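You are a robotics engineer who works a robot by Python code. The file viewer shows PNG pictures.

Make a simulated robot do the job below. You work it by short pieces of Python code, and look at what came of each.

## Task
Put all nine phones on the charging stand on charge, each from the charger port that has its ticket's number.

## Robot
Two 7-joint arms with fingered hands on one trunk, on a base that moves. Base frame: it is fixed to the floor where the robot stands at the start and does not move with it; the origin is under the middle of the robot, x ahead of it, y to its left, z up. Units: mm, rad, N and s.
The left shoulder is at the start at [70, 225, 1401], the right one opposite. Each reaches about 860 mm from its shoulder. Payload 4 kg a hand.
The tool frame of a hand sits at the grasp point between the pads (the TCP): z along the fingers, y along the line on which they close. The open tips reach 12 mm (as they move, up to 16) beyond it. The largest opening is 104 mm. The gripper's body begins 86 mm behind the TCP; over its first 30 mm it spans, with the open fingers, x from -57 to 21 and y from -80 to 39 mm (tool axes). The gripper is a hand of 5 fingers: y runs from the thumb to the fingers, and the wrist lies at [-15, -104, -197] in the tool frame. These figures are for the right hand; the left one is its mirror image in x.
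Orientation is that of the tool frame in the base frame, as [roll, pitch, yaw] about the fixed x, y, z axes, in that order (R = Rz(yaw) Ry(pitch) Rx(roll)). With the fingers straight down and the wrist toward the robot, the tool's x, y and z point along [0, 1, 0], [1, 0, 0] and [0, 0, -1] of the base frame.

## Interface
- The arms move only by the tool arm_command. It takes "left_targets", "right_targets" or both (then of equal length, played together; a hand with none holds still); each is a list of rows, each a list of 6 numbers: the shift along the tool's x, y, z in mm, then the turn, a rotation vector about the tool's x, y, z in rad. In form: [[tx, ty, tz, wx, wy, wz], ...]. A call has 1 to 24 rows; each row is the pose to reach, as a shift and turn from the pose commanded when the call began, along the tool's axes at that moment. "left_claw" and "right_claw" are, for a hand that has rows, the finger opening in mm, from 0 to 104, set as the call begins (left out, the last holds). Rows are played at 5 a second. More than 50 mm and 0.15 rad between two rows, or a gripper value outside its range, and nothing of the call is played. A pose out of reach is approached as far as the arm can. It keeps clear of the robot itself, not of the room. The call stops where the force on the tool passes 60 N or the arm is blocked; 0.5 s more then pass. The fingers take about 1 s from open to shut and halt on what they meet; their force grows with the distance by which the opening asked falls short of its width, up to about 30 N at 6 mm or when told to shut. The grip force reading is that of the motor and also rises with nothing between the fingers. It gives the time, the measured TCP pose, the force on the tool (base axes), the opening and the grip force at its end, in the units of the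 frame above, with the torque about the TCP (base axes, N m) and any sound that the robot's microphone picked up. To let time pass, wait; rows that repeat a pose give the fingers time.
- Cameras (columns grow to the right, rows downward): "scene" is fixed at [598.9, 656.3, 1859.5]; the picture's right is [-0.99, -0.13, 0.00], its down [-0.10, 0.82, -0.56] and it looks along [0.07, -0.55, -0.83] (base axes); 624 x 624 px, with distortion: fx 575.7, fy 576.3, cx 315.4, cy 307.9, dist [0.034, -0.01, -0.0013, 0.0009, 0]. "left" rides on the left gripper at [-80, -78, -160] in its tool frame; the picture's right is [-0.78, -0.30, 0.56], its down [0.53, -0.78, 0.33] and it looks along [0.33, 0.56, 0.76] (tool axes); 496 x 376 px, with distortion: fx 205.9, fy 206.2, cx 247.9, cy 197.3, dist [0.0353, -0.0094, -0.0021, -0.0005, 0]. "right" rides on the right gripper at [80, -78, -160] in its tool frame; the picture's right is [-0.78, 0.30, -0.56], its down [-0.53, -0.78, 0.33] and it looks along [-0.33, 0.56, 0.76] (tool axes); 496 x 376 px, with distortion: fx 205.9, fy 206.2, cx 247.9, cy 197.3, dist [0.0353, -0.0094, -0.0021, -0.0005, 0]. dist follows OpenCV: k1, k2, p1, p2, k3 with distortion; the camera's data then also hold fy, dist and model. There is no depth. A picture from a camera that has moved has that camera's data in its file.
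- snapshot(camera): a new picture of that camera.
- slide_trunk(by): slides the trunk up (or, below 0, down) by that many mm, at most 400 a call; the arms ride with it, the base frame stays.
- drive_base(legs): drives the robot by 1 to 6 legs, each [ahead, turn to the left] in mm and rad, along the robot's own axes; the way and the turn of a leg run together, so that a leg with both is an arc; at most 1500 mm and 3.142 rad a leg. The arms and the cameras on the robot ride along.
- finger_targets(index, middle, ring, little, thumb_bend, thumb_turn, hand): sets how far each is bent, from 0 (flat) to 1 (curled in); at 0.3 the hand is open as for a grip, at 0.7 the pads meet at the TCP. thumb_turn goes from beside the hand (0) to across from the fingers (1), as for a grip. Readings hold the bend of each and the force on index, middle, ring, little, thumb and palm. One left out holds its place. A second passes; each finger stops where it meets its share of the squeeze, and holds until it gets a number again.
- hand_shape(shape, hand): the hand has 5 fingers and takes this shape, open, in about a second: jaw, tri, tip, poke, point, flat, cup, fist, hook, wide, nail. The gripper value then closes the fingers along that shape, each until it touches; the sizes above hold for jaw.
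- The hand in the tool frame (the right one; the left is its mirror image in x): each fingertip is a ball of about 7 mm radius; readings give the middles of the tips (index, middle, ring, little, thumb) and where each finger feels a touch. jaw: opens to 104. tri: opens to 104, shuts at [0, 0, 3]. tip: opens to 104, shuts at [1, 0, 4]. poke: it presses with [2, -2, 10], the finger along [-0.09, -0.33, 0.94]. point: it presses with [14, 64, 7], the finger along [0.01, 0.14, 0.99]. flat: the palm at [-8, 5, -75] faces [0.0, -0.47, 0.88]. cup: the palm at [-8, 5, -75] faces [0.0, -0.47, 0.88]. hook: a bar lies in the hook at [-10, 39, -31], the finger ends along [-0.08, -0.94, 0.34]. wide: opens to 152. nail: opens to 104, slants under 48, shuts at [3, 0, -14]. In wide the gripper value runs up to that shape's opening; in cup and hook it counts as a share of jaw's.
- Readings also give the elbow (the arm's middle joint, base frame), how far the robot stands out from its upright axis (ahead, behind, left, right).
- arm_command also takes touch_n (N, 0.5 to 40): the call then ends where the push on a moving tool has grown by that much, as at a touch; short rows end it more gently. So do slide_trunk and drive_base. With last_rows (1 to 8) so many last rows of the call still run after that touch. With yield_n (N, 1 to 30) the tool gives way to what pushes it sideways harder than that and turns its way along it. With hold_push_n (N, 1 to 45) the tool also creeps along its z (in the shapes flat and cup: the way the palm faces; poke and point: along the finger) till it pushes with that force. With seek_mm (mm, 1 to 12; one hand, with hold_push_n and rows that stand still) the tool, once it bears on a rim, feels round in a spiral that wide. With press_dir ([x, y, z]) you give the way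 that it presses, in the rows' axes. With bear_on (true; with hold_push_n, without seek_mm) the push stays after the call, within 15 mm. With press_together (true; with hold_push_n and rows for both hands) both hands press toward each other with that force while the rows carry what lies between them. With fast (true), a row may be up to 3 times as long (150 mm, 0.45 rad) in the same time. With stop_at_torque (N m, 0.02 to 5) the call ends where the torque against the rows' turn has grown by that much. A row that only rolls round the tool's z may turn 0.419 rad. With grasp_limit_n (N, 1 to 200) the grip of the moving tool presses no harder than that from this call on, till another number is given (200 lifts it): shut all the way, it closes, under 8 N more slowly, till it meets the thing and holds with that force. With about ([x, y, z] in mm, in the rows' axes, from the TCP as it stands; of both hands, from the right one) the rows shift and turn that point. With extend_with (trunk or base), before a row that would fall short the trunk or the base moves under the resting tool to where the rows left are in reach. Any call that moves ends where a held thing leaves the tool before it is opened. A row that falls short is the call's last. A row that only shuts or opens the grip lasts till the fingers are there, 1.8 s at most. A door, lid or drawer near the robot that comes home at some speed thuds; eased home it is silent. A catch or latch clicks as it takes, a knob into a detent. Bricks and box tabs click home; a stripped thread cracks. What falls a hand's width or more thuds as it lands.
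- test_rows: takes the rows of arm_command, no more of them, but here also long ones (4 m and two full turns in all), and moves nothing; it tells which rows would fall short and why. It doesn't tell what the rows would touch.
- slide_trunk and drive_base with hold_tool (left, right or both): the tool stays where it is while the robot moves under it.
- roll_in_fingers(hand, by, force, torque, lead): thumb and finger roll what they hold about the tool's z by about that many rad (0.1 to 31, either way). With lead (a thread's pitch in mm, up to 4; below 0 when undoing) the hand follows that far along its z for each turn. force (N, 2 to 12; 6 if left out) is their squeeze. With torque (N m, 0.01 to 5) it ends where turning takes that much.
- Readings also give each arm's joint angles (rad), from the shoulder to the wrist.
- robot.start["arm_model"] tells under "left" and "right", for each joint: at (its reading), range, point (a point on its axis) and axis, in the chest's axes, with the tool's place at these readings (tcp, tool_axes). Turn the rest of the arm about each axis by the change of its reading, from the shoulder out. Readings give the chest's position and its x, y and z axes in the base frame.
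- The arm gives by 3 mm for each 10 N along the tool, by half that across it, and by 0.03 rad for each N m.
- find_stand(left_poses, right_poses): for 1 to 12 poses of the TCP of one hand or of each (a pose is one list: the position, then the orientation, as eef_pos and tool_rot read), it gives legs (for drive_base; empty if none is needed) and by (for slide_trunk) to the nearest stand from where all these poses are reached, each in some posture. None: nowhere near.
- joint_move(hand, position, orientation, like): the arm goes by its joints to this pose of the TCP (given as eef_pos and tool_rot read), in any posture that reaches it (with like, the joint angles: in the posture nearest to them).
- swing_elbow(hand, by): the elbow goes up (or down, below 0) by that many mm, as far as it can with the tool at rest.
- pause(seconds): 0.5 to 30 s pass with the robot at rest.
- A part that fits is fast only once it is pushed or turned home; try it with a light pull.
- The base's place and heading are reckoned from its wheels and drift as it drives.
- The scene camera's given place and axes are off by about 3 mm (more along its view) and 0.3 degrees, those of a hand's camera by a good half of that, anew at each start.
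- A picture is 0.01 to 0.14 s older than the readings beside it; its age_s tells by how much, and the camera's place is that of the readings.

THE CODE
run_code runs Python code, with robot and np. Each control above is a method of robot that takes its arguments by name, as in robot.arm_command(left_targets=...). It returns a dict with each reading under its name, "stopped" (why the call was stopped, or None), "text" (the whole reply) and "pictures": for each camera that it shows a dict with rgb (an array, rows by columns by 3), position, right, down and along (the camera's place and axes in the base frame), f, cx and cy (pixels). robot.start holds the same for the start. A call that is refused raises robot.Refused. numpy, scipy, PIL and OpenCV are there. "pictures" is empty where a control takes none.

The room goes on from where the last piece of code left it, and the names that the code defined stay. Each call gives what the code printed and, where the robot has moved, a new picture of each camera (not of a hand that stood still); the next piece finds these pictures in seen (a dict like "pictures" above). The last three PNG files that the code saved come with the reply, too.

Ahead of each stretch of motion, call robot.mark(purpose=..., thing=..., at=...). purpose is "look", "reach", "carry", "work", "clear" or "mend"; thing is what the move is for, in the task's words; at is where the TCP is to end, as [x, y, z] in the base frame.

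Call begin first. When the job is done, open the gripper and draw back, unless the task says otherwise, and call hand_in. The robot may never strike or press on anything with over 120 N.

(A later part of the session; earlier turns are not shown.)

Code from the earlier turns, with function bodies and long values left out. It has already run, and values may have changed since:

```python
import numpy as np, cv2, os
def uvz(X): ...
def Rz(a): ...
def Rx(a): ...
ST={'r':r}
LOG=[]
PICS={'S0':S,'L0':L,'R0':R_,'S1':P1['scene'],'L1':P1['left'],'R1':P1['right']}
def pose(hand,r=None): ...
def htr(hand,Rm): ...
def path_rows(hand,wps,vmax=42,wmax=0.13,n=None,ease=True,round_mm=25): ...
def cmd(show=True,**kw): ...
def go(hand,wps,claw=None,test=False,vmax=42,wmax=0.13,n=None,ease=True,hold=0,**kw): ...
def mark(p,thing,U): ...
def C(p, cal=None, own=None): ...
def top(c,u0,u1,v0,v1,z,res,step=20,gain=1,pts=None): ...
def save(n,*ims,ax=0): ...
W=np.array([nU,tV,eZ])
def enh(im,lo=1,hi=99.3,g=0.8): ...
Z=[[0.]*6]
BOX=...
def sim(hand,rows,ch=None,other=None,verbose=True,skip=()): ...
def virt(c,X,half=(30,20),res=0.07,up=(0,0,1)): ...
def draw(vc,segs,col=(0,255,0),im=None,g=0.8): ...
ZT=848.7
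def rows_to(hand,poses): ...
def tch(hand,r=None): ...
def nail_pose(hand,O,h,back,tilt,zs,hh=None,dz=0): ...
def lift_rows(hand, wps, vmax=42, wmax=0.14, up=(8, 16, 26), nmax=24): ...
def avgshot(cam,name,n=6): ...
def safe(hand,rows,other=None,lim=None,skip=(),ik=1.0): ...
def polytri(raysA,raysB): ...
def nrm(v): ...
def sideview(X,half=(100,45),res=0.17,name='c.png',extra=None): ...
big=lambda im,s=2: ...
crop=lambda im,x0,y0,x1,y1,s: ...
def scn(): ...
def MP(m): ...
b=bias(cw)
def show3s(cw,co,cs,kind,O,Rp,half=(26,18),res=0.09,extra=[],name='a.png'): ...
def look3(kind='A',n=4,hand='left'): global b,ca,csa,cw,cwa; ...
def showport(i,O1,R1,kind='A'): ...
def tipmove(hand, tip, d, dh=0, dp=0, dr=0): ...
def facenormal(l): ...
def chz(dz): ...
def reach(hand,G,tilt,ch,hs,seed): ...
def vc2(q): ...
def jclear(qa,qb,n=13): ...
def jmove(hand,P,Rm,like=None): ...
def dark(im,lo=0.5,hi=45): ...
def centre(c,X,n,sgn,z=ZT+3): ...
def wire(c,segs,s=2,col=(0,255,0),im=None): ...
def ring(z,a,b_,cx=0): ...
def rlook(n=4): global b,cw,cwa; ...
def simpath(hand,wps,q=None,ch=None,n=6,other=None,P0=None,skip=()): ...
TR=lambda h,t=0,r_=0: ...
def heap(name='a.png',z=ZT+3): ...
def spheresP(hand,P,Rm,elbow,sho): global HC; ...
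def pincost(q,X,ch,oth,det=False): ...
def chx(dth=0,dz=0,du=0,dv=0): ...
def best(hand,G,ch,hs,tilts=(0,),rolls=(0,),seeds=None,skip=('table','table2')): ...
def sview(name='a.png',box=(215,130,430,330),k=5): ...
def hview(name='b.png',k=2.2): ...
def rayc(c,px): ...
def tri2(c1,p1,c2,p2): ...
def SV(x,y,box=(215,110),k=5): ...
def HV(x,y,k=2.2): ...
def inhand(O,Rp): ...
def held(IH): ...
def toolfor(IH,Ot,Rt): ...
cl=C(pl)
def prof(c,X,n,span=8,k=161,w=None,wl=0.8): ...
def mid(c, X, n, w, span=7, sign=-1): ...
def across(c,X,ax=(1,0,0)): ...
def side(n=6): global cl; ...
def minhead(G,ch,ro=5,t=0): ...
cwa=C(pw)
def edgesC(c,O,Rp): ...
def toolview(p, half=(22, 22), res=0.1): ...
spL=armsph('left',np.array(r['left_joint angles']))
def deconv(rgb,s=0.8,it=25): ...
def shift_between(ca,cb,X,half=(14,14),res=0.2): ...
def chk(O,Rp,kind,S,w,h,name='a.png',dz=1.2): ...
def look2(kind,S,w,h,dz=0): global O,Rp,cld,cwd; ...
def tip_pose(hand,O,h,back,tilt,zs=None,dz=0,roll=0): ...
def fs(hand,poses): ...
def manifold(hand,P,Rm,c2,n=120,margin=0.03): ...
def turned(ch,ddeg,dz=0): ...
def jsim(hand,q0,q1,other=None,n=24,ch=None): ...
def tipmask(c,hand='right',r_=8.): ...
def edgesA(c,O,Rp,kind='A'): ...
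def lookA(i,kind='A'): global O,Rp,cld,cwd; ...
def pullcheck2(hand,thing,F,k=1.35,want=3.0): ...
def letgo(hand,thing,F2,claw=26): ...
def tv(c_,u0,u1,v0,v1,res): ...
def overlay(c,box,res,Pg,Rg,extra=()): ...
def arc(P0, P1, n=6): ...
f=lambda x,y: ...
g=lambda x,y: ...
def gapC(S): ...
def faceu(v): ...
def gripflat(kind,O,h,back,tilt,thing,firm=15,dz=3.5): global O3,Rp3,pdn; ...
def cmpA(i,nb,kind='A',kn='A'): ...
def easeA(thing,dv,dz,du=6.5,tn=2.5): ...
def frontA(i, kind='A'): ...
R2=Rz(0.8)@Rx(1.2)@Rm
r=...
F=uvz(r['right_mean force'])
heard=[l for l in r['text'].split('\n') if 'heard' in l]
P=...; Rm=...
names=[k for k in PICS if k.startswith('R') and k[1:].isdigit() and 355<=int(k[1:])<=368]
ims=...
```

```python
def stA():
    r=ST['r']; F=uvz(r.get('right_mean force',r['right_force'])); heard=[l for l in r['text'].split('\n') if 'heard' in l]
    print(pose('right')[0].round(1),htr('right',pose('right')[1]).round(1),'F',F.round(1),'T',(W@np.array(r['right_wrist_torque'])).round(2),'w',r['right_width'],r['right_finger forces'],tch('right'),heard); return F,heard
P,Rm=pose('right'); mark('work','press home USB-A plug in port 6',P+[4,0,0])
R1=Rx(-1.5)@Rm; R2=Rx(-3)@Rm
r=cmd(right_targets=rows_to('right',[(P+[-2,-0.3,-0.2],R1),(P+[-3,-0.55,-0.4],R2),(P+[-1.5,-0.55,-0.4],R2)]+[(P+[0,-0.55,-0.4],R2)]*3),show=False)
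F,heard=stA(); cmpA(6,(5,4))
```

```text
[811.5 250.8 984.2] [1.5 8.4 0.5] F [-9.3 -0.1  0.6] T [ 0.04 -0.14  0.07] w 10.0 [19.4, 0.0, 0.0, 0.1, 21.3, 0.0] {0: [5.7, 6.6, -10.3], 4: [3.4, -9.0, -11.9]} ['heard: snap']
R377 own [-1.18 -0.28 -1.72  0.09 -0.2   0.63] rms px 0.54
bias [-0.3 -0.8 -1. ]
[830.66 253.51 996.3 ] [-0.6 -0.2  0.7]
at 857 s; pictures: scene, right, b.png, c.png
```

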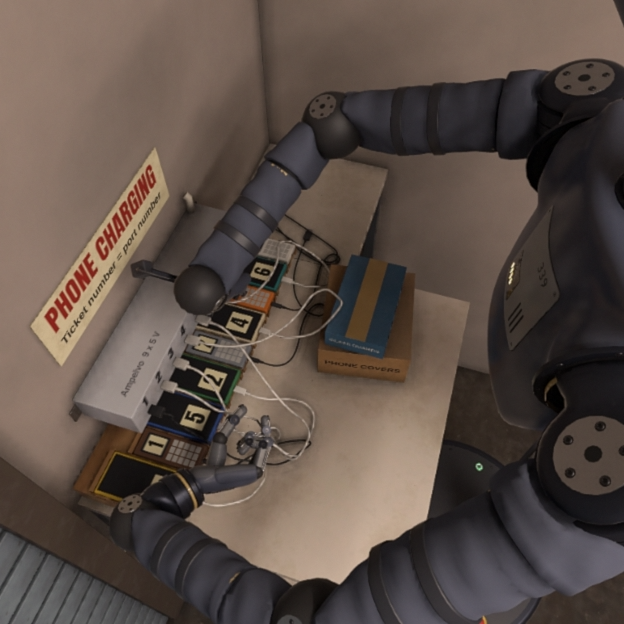

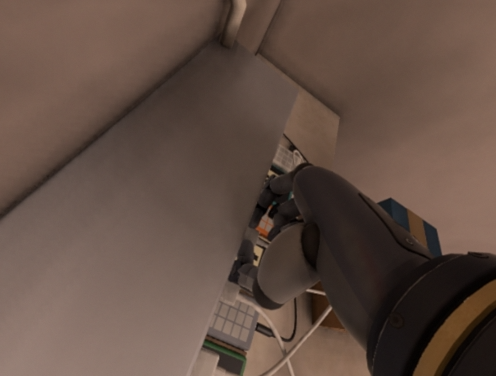

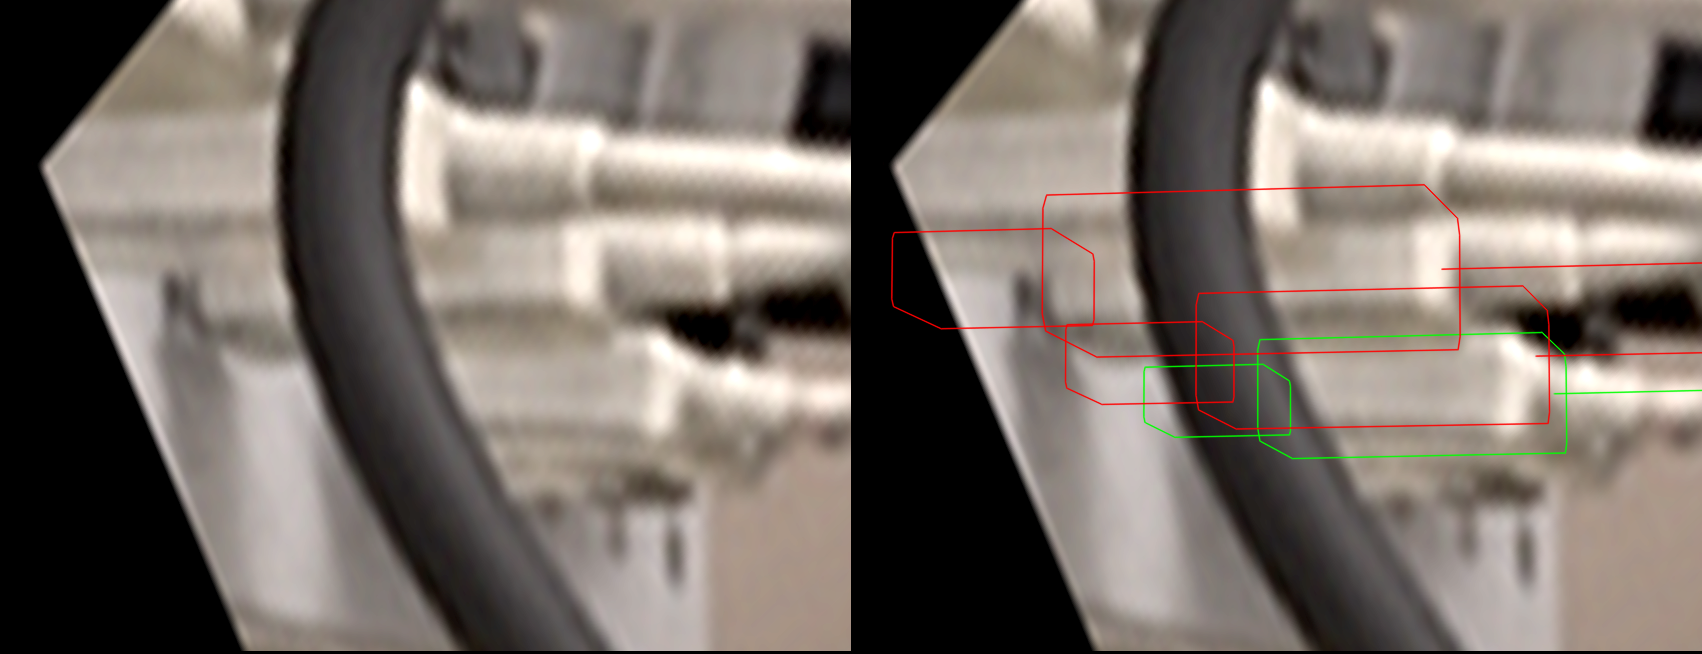

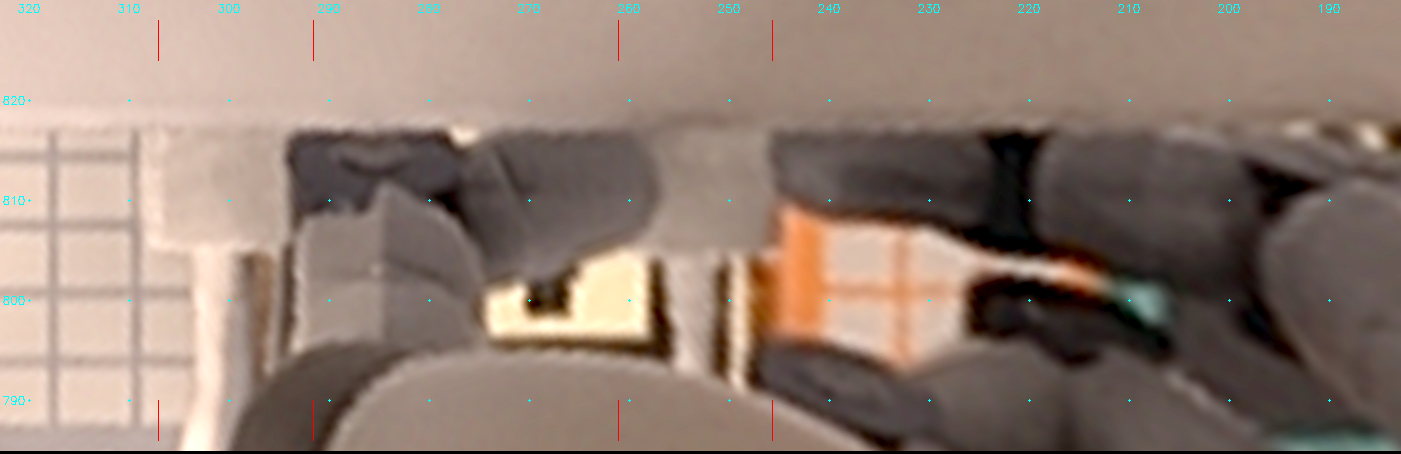

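```python
F2,h2=pullcheck2('right','USB-A plug in port 6',F)
if F2[0]>1.5 and not h2:
    letgo('right','USB-A plug in port 6',F2,claw=19)
rlook(10); cs=scn(); side(8); hview('a.png'); sview('c.png',box=(180,180,400,420),k=4)
save('b.png',cv2.resize(enh(cl['rgb'][120:376,250:496],g=0.7),None,fx=3.5,fy=3.5,interpolation=cv2.INTER_CUBIC))
```

```text
P [807.8 252.2 983.6] F [3.  1.1 0.7] w 9.7 ff 17.8 touch [3.4, 5.9, -10.1] [7.5, -8.7, -12.0] [] None
 let go [ 798.7  251.2 1016.8] 19.4 None []
R378 own [-0.82 -0.43 -1.42  0.56 -0.06  0.37] rms px 0.70
bias [-0.8 -0.6 -1.1]
at 860 s; pictures: scene, right, a.png, c.png, b.png
```

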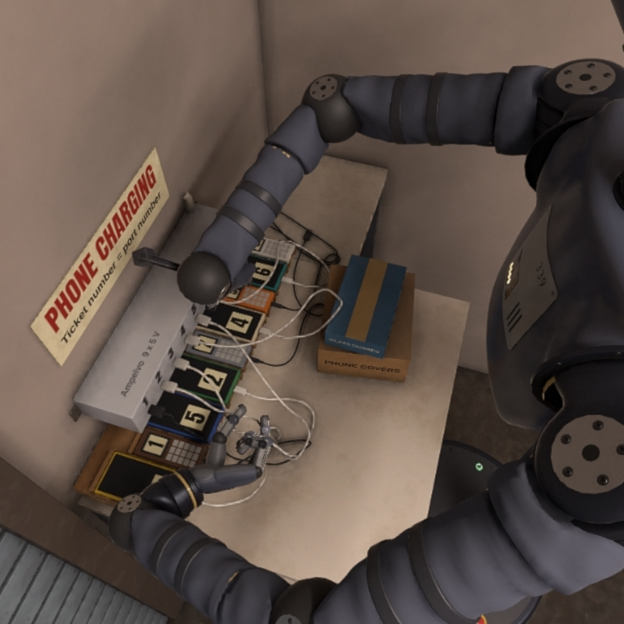

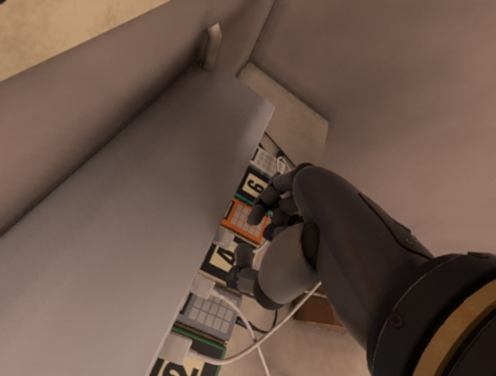

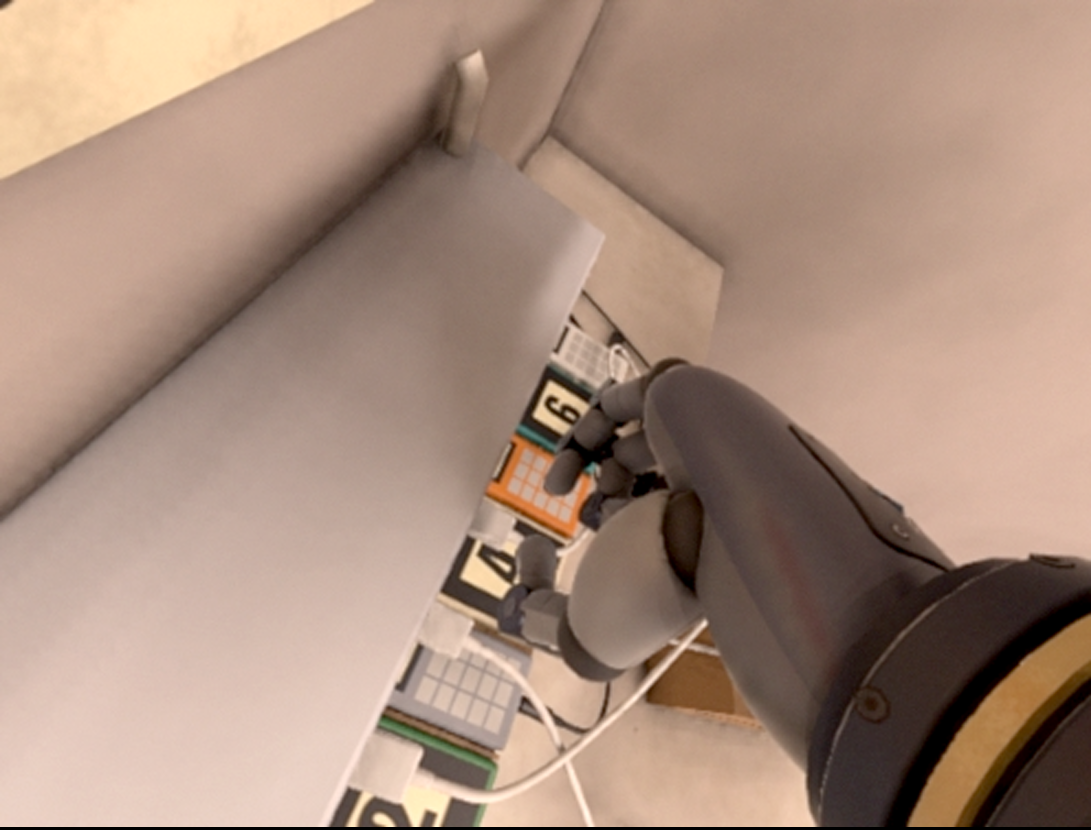

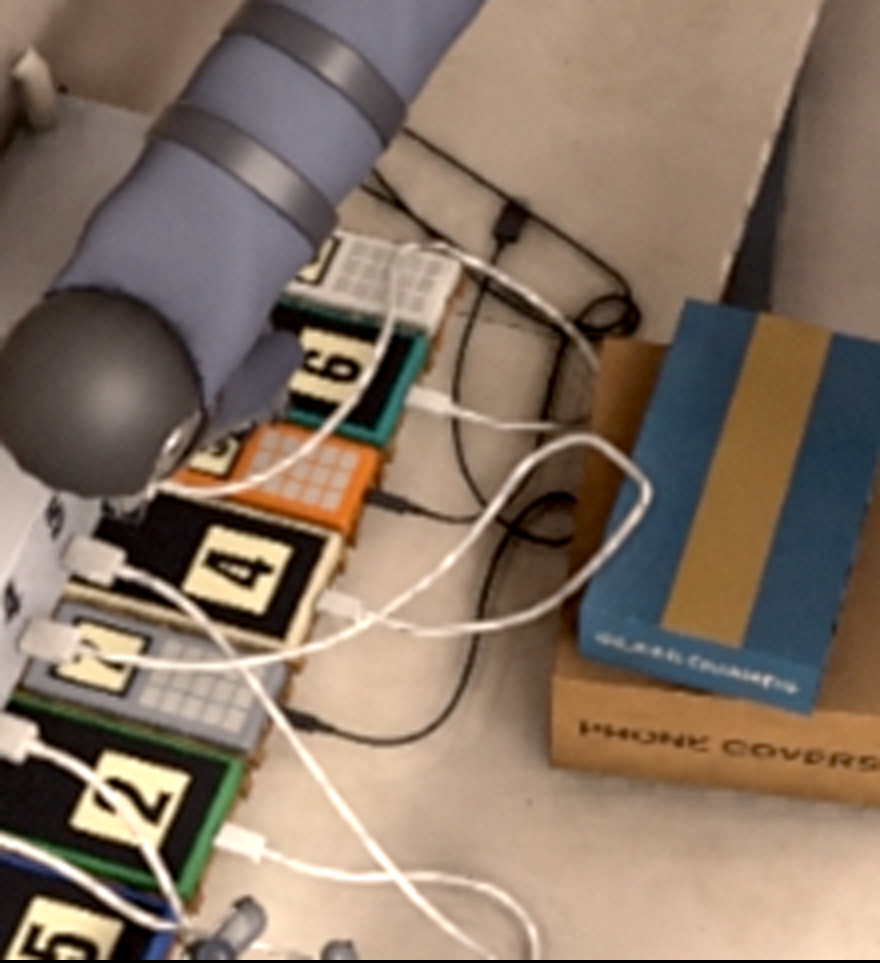

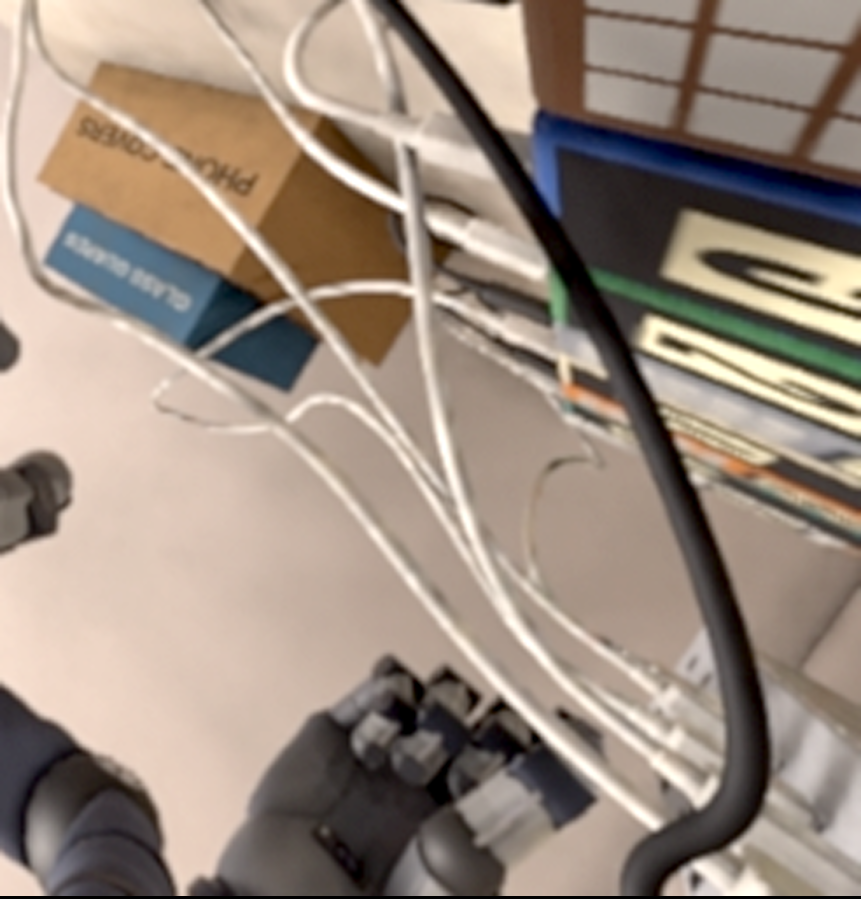

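```python
sp=[(160,490),(230,490),(290,460),(350,400),(385,330),(392,270),(410,246),(445,250),(480,265),(540,300),(580,335),(598,365)]
sp=[(180+x/4-0.38,180+y/4-0.38) for x,y in sp]
lp=[(660,695),(600,645),(545,590),(530,540),(532,490),(555,462),(600,462),(588,435),(550,385),(500,352),(440,320)]
lp=[(250+x/3.5-0.36,120+y/3.5-0.36) for x,y in lp]
def dens(p,n=12):
    p=np.array(p); return np.concatenate([np.linspace(p[i],p[i+1],n,endpoint=False) for i in range(len(p)-1)]+[p[-1:]])
L2=dens(lp); j0=0
for q in sp:
    res=[tri2(cs,q,cl,l) for l in L2]; d=np.array([abs(x[1]) for x in res])
    js=[j for j in range(len(d)) if d[j]<6 and d[j]==d[max(0,j-4):j+5].min()]
    print(np.round(q),[(j,res[j][0].round(0).tolist(),float(d[j])) for j in js])
```

```text
[220. 302.] [(6, [799.0, 258.0, 997.0], 0.1)]
[237. 302.] [(24, [771.0, 245.0, 991.0], 0.5)]
[252. 295.] [(39, [756.0, 211.0, 975.0], 0.1)]
[267. 280.] [(52, [748.0, 156.0, 955.0], 0.2), (53, [748.0, 156.0, 954.0], 0.2), (63, [752.0, 147.0, 941.0], 0.3), (79, [757.0, 138.0, 928.0], 0.3)]
[276. 262.] [(51, [746.0, 111.0, 956.0], 0.2), (52, [746.0, 110.0, 955.0], 0.2), (64, [752.0, 98.0, 938.0], 0.2), (79, [756.0, 88.0, 925.0], 0.1)]
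[278. 247.] [(42, [750.0, 87.0, 973.0], 0.3), (72, [763.0, 54.0, 929.0], 3.1)]
[282. 241.] [(44, [748.0, 67.0, 970.0], 0.1), (72, [762.0, 34.0, 928.0], 0.2)]
[291. 242.] [(60, [742.0, 39.0, 939.0], 4.9), (85, [747.0, 20.0, 914.0], 0.0)]
[300. 246.] [(92, [730.0, 15.0, 903.0], 0.9)]
[315. 255.] [(106, [694.0, 20.0, 892.0], 0.3)]
[325. 263.] [(116, [666.0, 36.0, 891.0], 1.3)]
[329. 271.] [(120, [654.0, 51.0, 891.0], 3.4)]
at 860 s; pictures: none, as the robot has not moved
```

```python
BOX['cordsE']=([752,145,950],[14,115,32],0)
wps=[((788,235,1048),TR(0,8)),((770,100,1050),TR(-18,5)),((715,-30,1000),TR(-50,0)),((665,-55,900),TR(-72,0))]
rows=safe('right',path_rows('right',wps,vmax=44),spL,skip=('cordsD',)); print(robot.test_rows(right_targets=rows)['text'][:100])
mark('reach','bend of the black cable for phone 8',wps[-1][0])
r=cmd(right_targets=rows,right_claw=20.)
rlook(10); cs=scn(); hview('a.png'); cwd=dict(cwa); cwd['rgb']=deconv(cwa['rgb'],0.6,8)
save('b.png',enh(top(cwd,600,830,-150,40,ZT+3,0.22,step=20),g=0.7))
```

```text
right 13 rows; q [ 1.    0.93 -1.67  1.27 -1.62  1.57  0.19] {'charger': (28.1, 0), 'cordsE': (34.2, 12), 'ikerr': (-0.0, 12)}
every row is in reach
right fingertips at the last pose, as now bent (base frame): [[627.0, -183.0, 
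t 862.7 stopped None
  right P [665.1 -54.6 900.2] h/t/r [-72.2   0.1   0. ] F [ 0.4 -0.   1. ] w 18.6 g 0.0 tips [2.3, 17.3, -13.8] [3.0, -17.8, -15.5] ff [0.0, 0.0, 0.0, 0.0, 0.1, 0.0] elb [ 557. -118. 1305.] q [ 1.16  0.92 -1.94  1.29 -1.49  1.47  0.2 ]
  >> right joints allow a turn about the tool's z of: [5.76, -1.92]
bias [ 0.5 -0.8 -0.8]
at 863 s; pictures: scene, right, a.png, b.png
```

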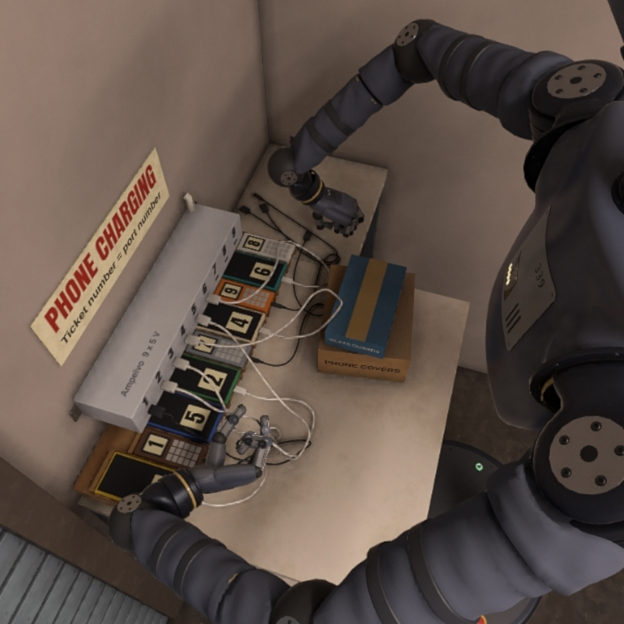

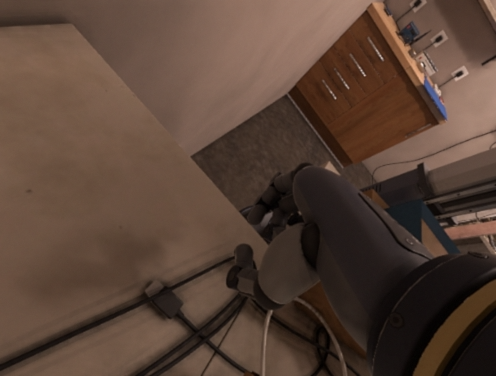

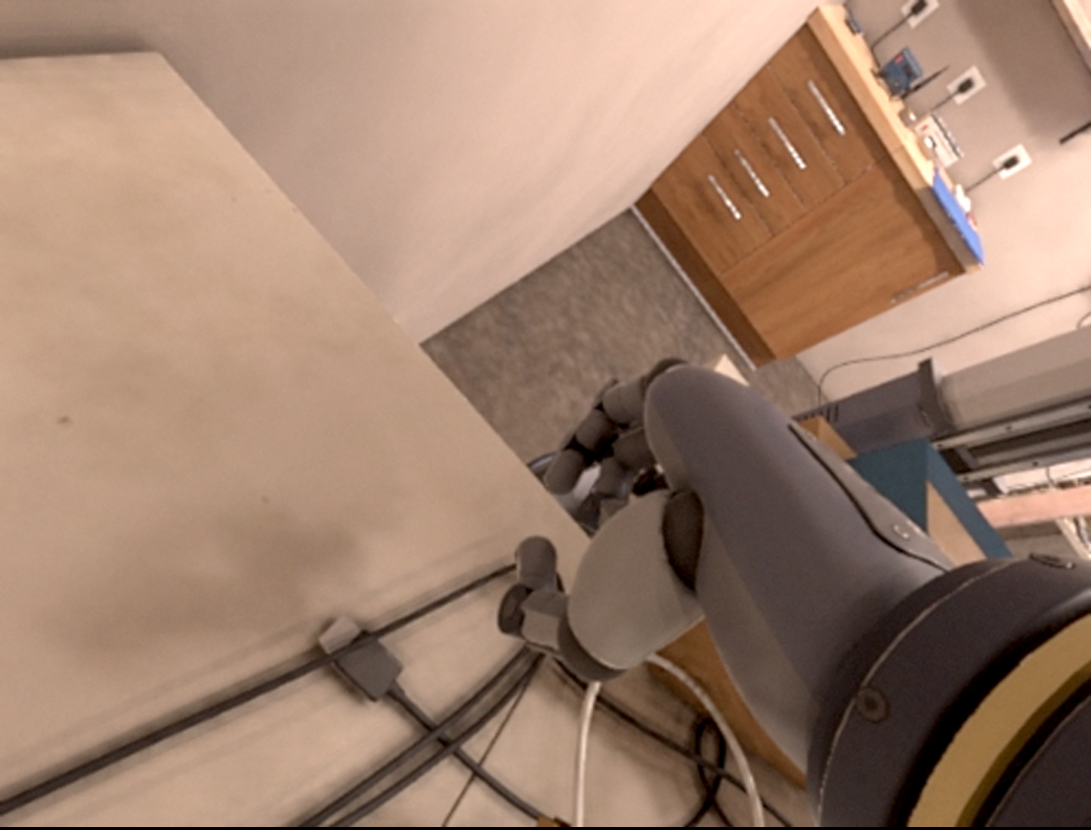

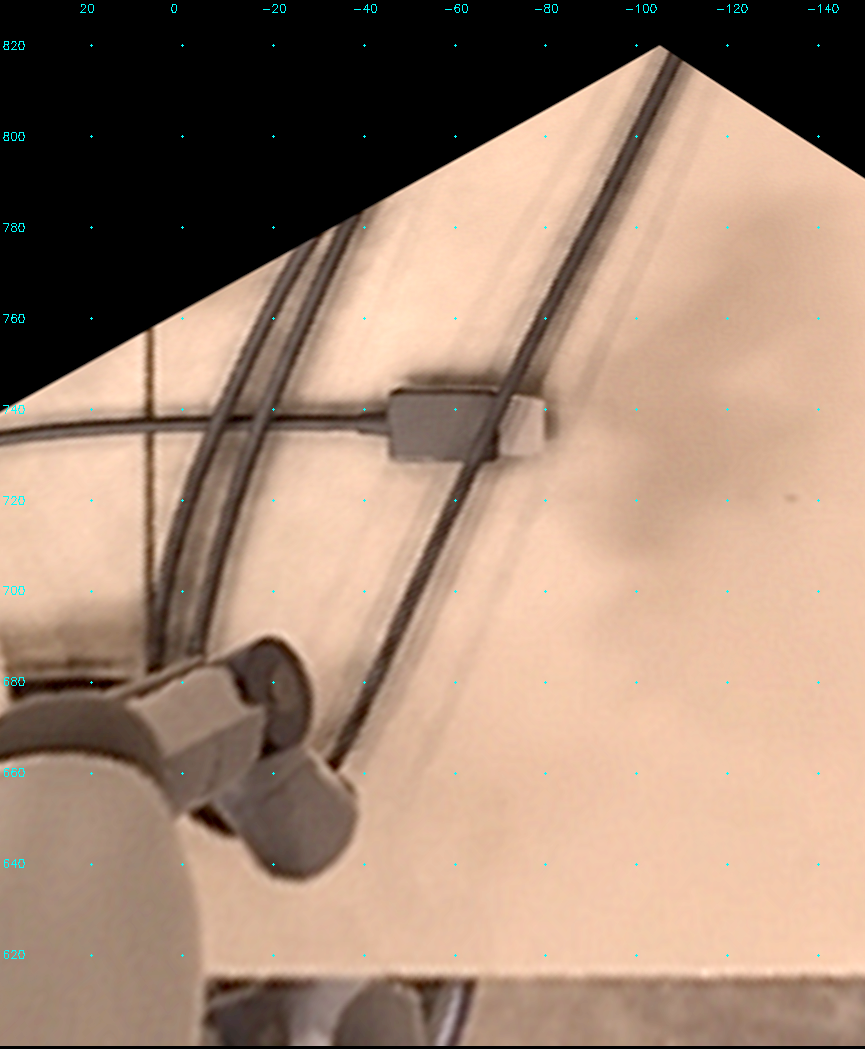

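```python
p=avgshot('scene','Sa',24); p['pre']=True; csa=C(p); csa['rgb']=deconv(csa['rgb'],0.6,12)
save('a.png',enh(top(csa,600,935,-180,130,ZT+3,0.3,step=20),g=0.7))
```

```text
at 863 s; pictures: a.png
```

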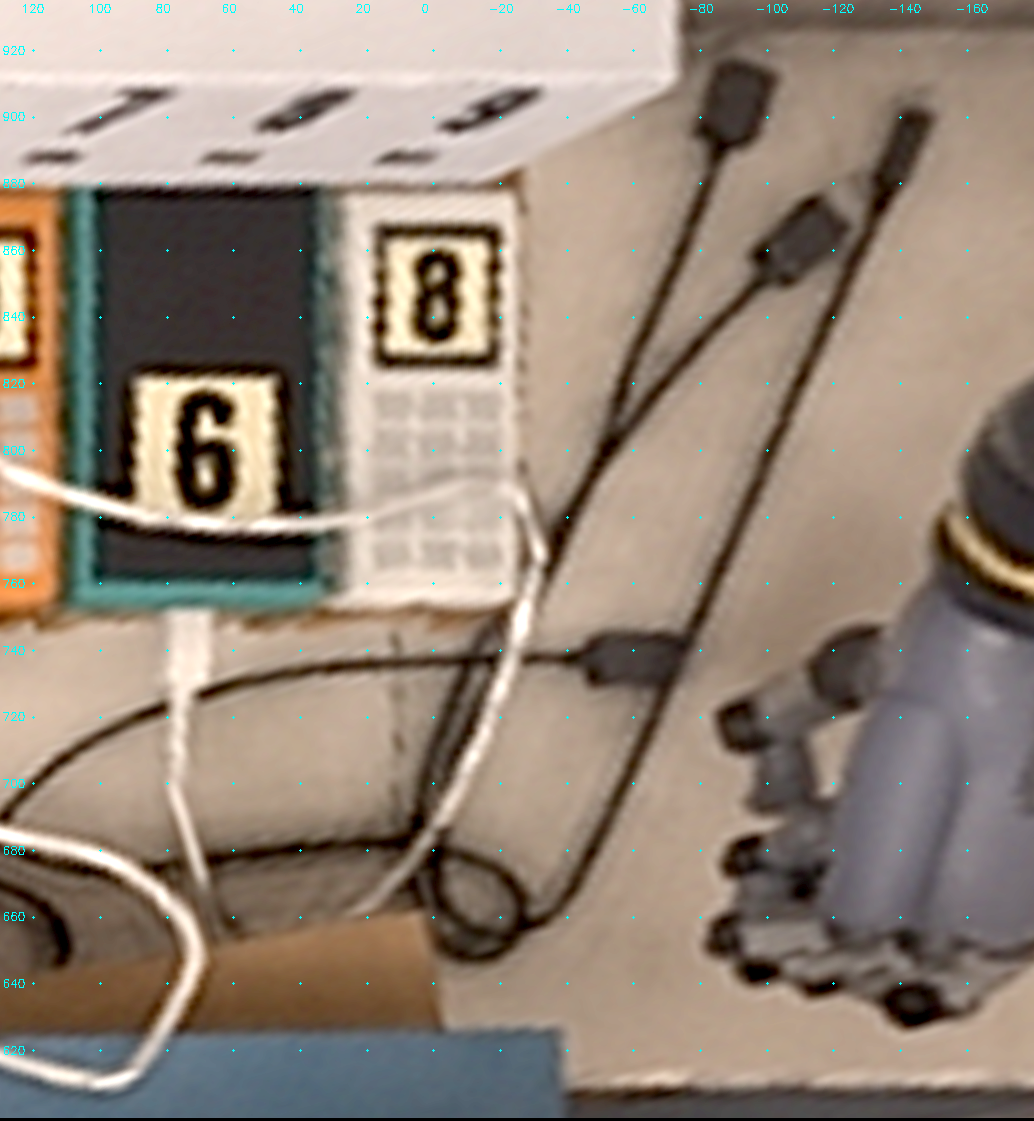

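```python
Oa=np.array([677,-43,ZT+8]); Ph,Rh=nail_pose('right',Oa,-42,0,0,ZT,dz=20)
mark('reach','black cable for phone 8',Ph)
rows=safe('right',path_rows('right',[(Ph+[0,-2,12],TR(-48,0)),(Ph,Rh)],vmax=25),spL); r=cmd(right_targets=rows)
rlook(10); cs=scn(); P,Rm=pose('right'); hview('a.png')
save('b.png',overlay(cwa,(620,770,-110,40),0.16,P-b-[0,0,17],Rm))
```

```text
right 6 rows; q [ 1.14  0.81 -2.04  1.32 -1.76  1.39 -0.04] {'table': (31.0, 5), 'table2': (18.8, 5), 'stand': (15.5, 5), 'cordsE': (1.0, 5), 'ikerr': (-0.2, 0)}
Traceback (most recent call last):
  File "code495", line 3, in <module>
    rows=safe('right',path_rows('right',[(Ph+[0,-2,12],TR(-48,0)),(Ph,Rh)],vmax=25),spL); r=cmd(right_targets=rows)
  File "code118", line 4, in safe
    if bad: raise Exception('unsafe '+str(bad))
            ^^^^^^^^^^^^^^^^^^^^^^^^^^^^^^^^^^^
Exception: unsafe {'cordsE': (1.0, 5)}
at 863 s; pictures: none, as the robot has not moved
```

```python
BOX.pop('cordsE')
W4P=dens([(799,258,997),(771,245,991),(756,211,975),(748,156,955),(752,98,938),(763,54,929),(762,34,928),(747,20,914),(730,15,903),(694,20,892),(666,36,891),(654,51,891)],5); spW=np.c_[W4P,np.full(len(W4P),2.)]
rows=path_rows('right',[(Ph+[0,-2,12],TR(-48,0)),(Ph,Rh)],vmax=25); sim('right',rows,other=spW)
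r=cmd(right_targets=safe('right',rows,spW,lim=dict(other=4)))
rlook(10); cs=scn(); P,Rm=pose('right'); hview('a.png')
save('b.png',overlay(cwa,(620,770,-110,40),0.16,P-b-[0,0,17],Rm))
```

```text
right 6 rows; q [ 1.14  0.81 -2.04  1.32 -1.76  1.39 -0.04] {'table': (31.0, 5), 'table2': (18.8, 5), 'stand': (15.5, 5), 'other': (9.8, 5), 'ikerr': (-0.2, 0)}
right 6 rows; q [ 1.14  0.81 -2.04  1.32 -1.76  1.39 -0.04] {'table': (31.0, 5), 'table2': (18.8, 5), 'stand': (15.5, 5), 'other': (9.8, 5), 'ikerr': (-0.2, 0)}
t 864.2 stopped None
  right P [674.2 -45.1 862.7] h/t/r [-41.6  -0.3  -0.3] F [ 0.7 -1.1  0.6] w 18.6 g 0.1 tips [2.3, 17.3, -13.8] [3.0, -17.8, -15.5] ff [0.0, 0.0, 0.1, 0.0, 0.0, 0.0] elb [ 572.  -90. 1289.] q [ 1.14  0.81 -2.04  1.32 -1.77  1.4  -0.04]
  >> right joints allow a turn about the tool's z of: [6.283, -1.571]
bias [ 0.  -0.3  0.5]
0 [664.5 -59.3 859. ] [649.9 -75.7 864.1]
4 [688.3 -33.5 860.6] [702.9 -17.  865.5]
1 [670.1 -35.  892.6]
2 [660.9 -23.1 902.2]
3 [653.7 -13.7 907. ]
at 864 s; pictures: scene, right, a.png, b.png
```

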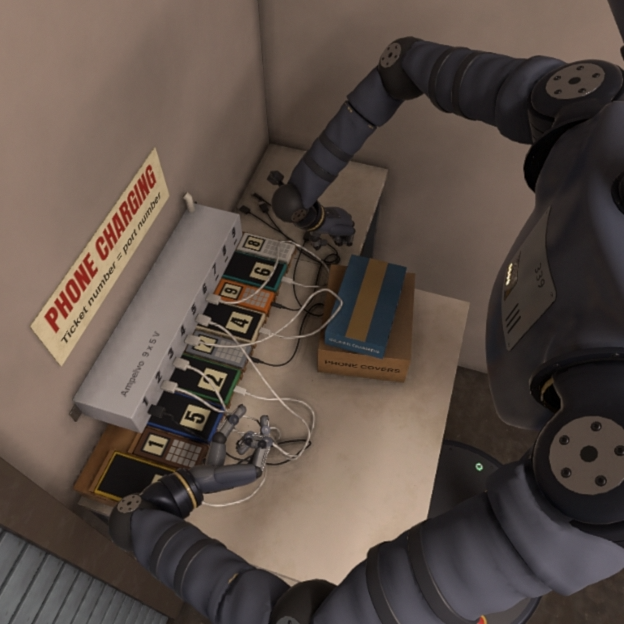

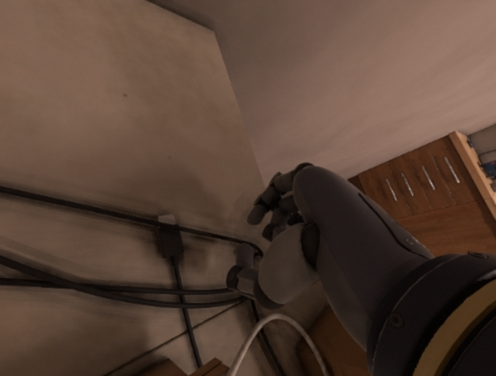

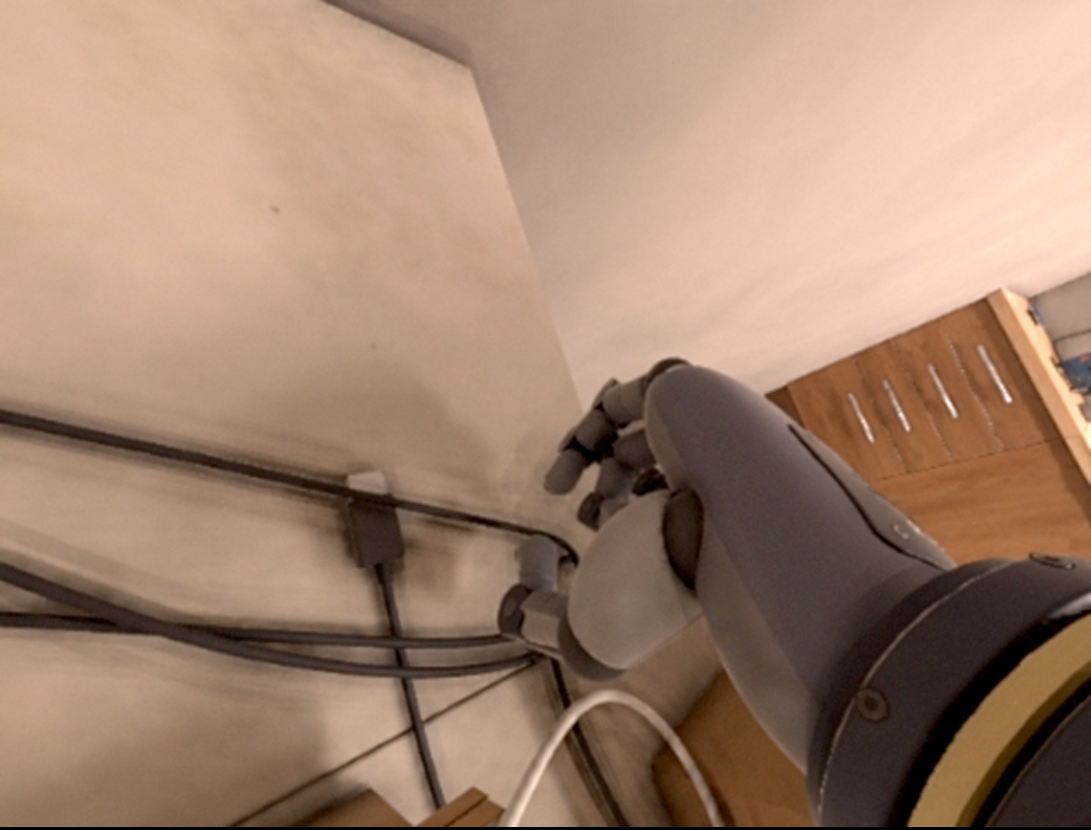

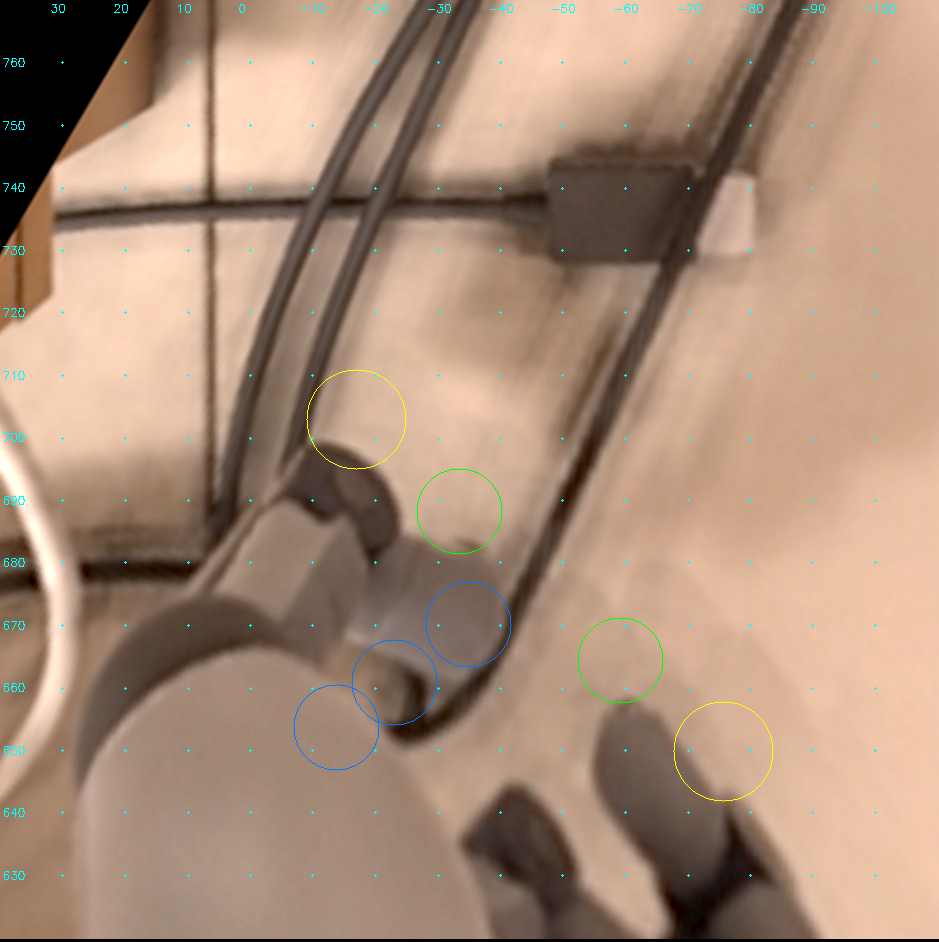

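```python
P,Rm=pose('right'); Pg=np.array([676,-44.5,844.5]); mark('reach','black cable for phone 8',Pg)
r=go('right',[(Pg,Rm)],n=4,touch_n=2.5,hold=1,show=False); print(pose('right')[0].round(1),r['stopped'],tch('right'))
mark('work','grip black cable for phone 8',Pg)
r=cmd(right_targets=Z*5,right_claw=0.,grasp_limit_n=10); print(tch('right'))
rlook(8); v=virt(cwa,np.array([678,-44,ZT+8]),(50,45),0.11,up=(1,0,0)); save('a.png',draw(v,[]))
```

```text
[677.3 -43.2 845.7] None None
t 867.7 stopped None
  right P [677.3 -43.5 846. ] h/t/r [-41.6  -0.2  -0.2] F [0.5 0.3 0.1] w 0.0 g 9.9 tips [3.8, 2.4, -14.1] [2.8, -8.3, -16.1] ff [0.0, 0.1, 0.0, 0.0, 0.0, 0.0] elb [ 575.  -82. 1277.] q [ 1.1   0.77 -2.03  1.25 -1.76  1.37 -0.06]
  >> right joints allow a turn about the tool's z of: [6.283, -1.396]
None
bias [ 0.7  0.2 -0.1]
at 868 s; pictures: scene, right, a.png
```

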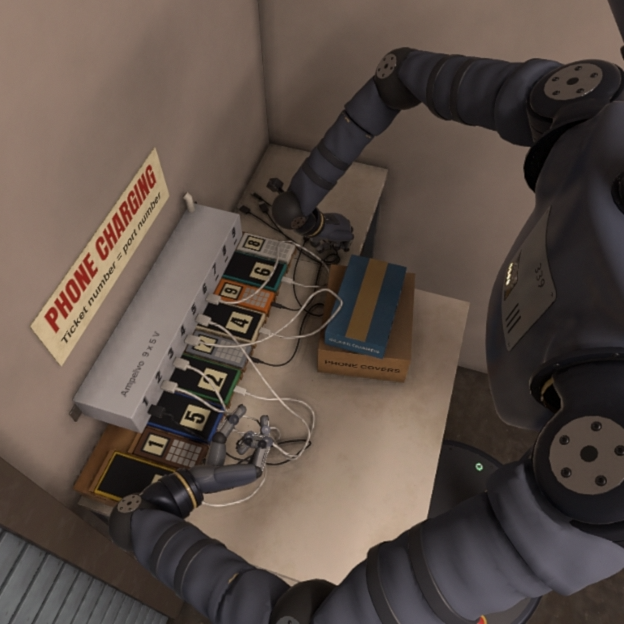

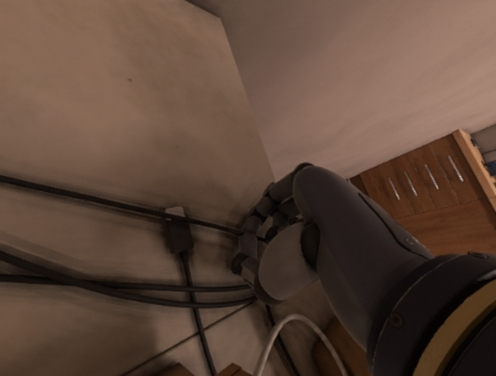

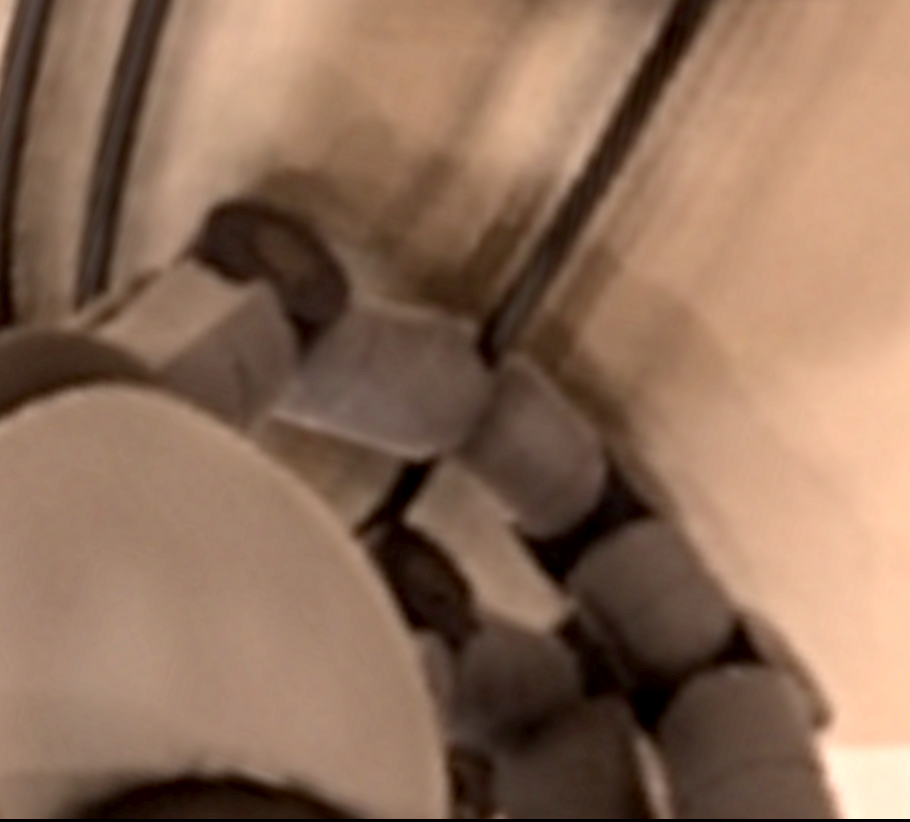

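```python
wps=[((665,-65,885),TR(-36,0)),((645,-110,890),TR(-25,0))]
rows=safe('right',lift_rows('right',wps,vmax=20,up=(7,15,24)),spW,lim=dict(other=4)); mark('carry','black cables off the cord of phone 7',(612,-165,850))
r=cmd(right_targets=rows)
rlook(6); cs=scn(); hview('a.png'); sview('c.png',box=(220,150,400,330),k=5)
```

```text
right 9 rows; q [ 1.22  1.04 -2.14  1.58 -2.02  1.34 -0.19] {'table': (23.6, 0), 'table2': (9.0, 0), 'stand': (13.9, 0), 'other': (7.9, 0), 'ikerr': (-0.1, 8)}
t 869.9 stopped None
  right P [ 643.8 -107.9  889.8] h/t/r [-25.3   0.2   0.1] F [ 0.1 -0.8 -0.2] w 0.0 g 10.0 tips [3.8, 2.4, -14.1] [2.8, -8.3, -16.1] ff [0.1, 0.0, 0.0, 0.1, 0.0, 0.0] elb [ 532. -145. 1322.] q [ 1.21  1.05 -2.13  1.59 -2.03  1.35 -0.18]
  >> right joints allow a turn about the tool's z of: [3.665, -1.047]
bias [0.4 0.5 0.3]
at 870 s; pictures: scene, right, a.png, c.png
```

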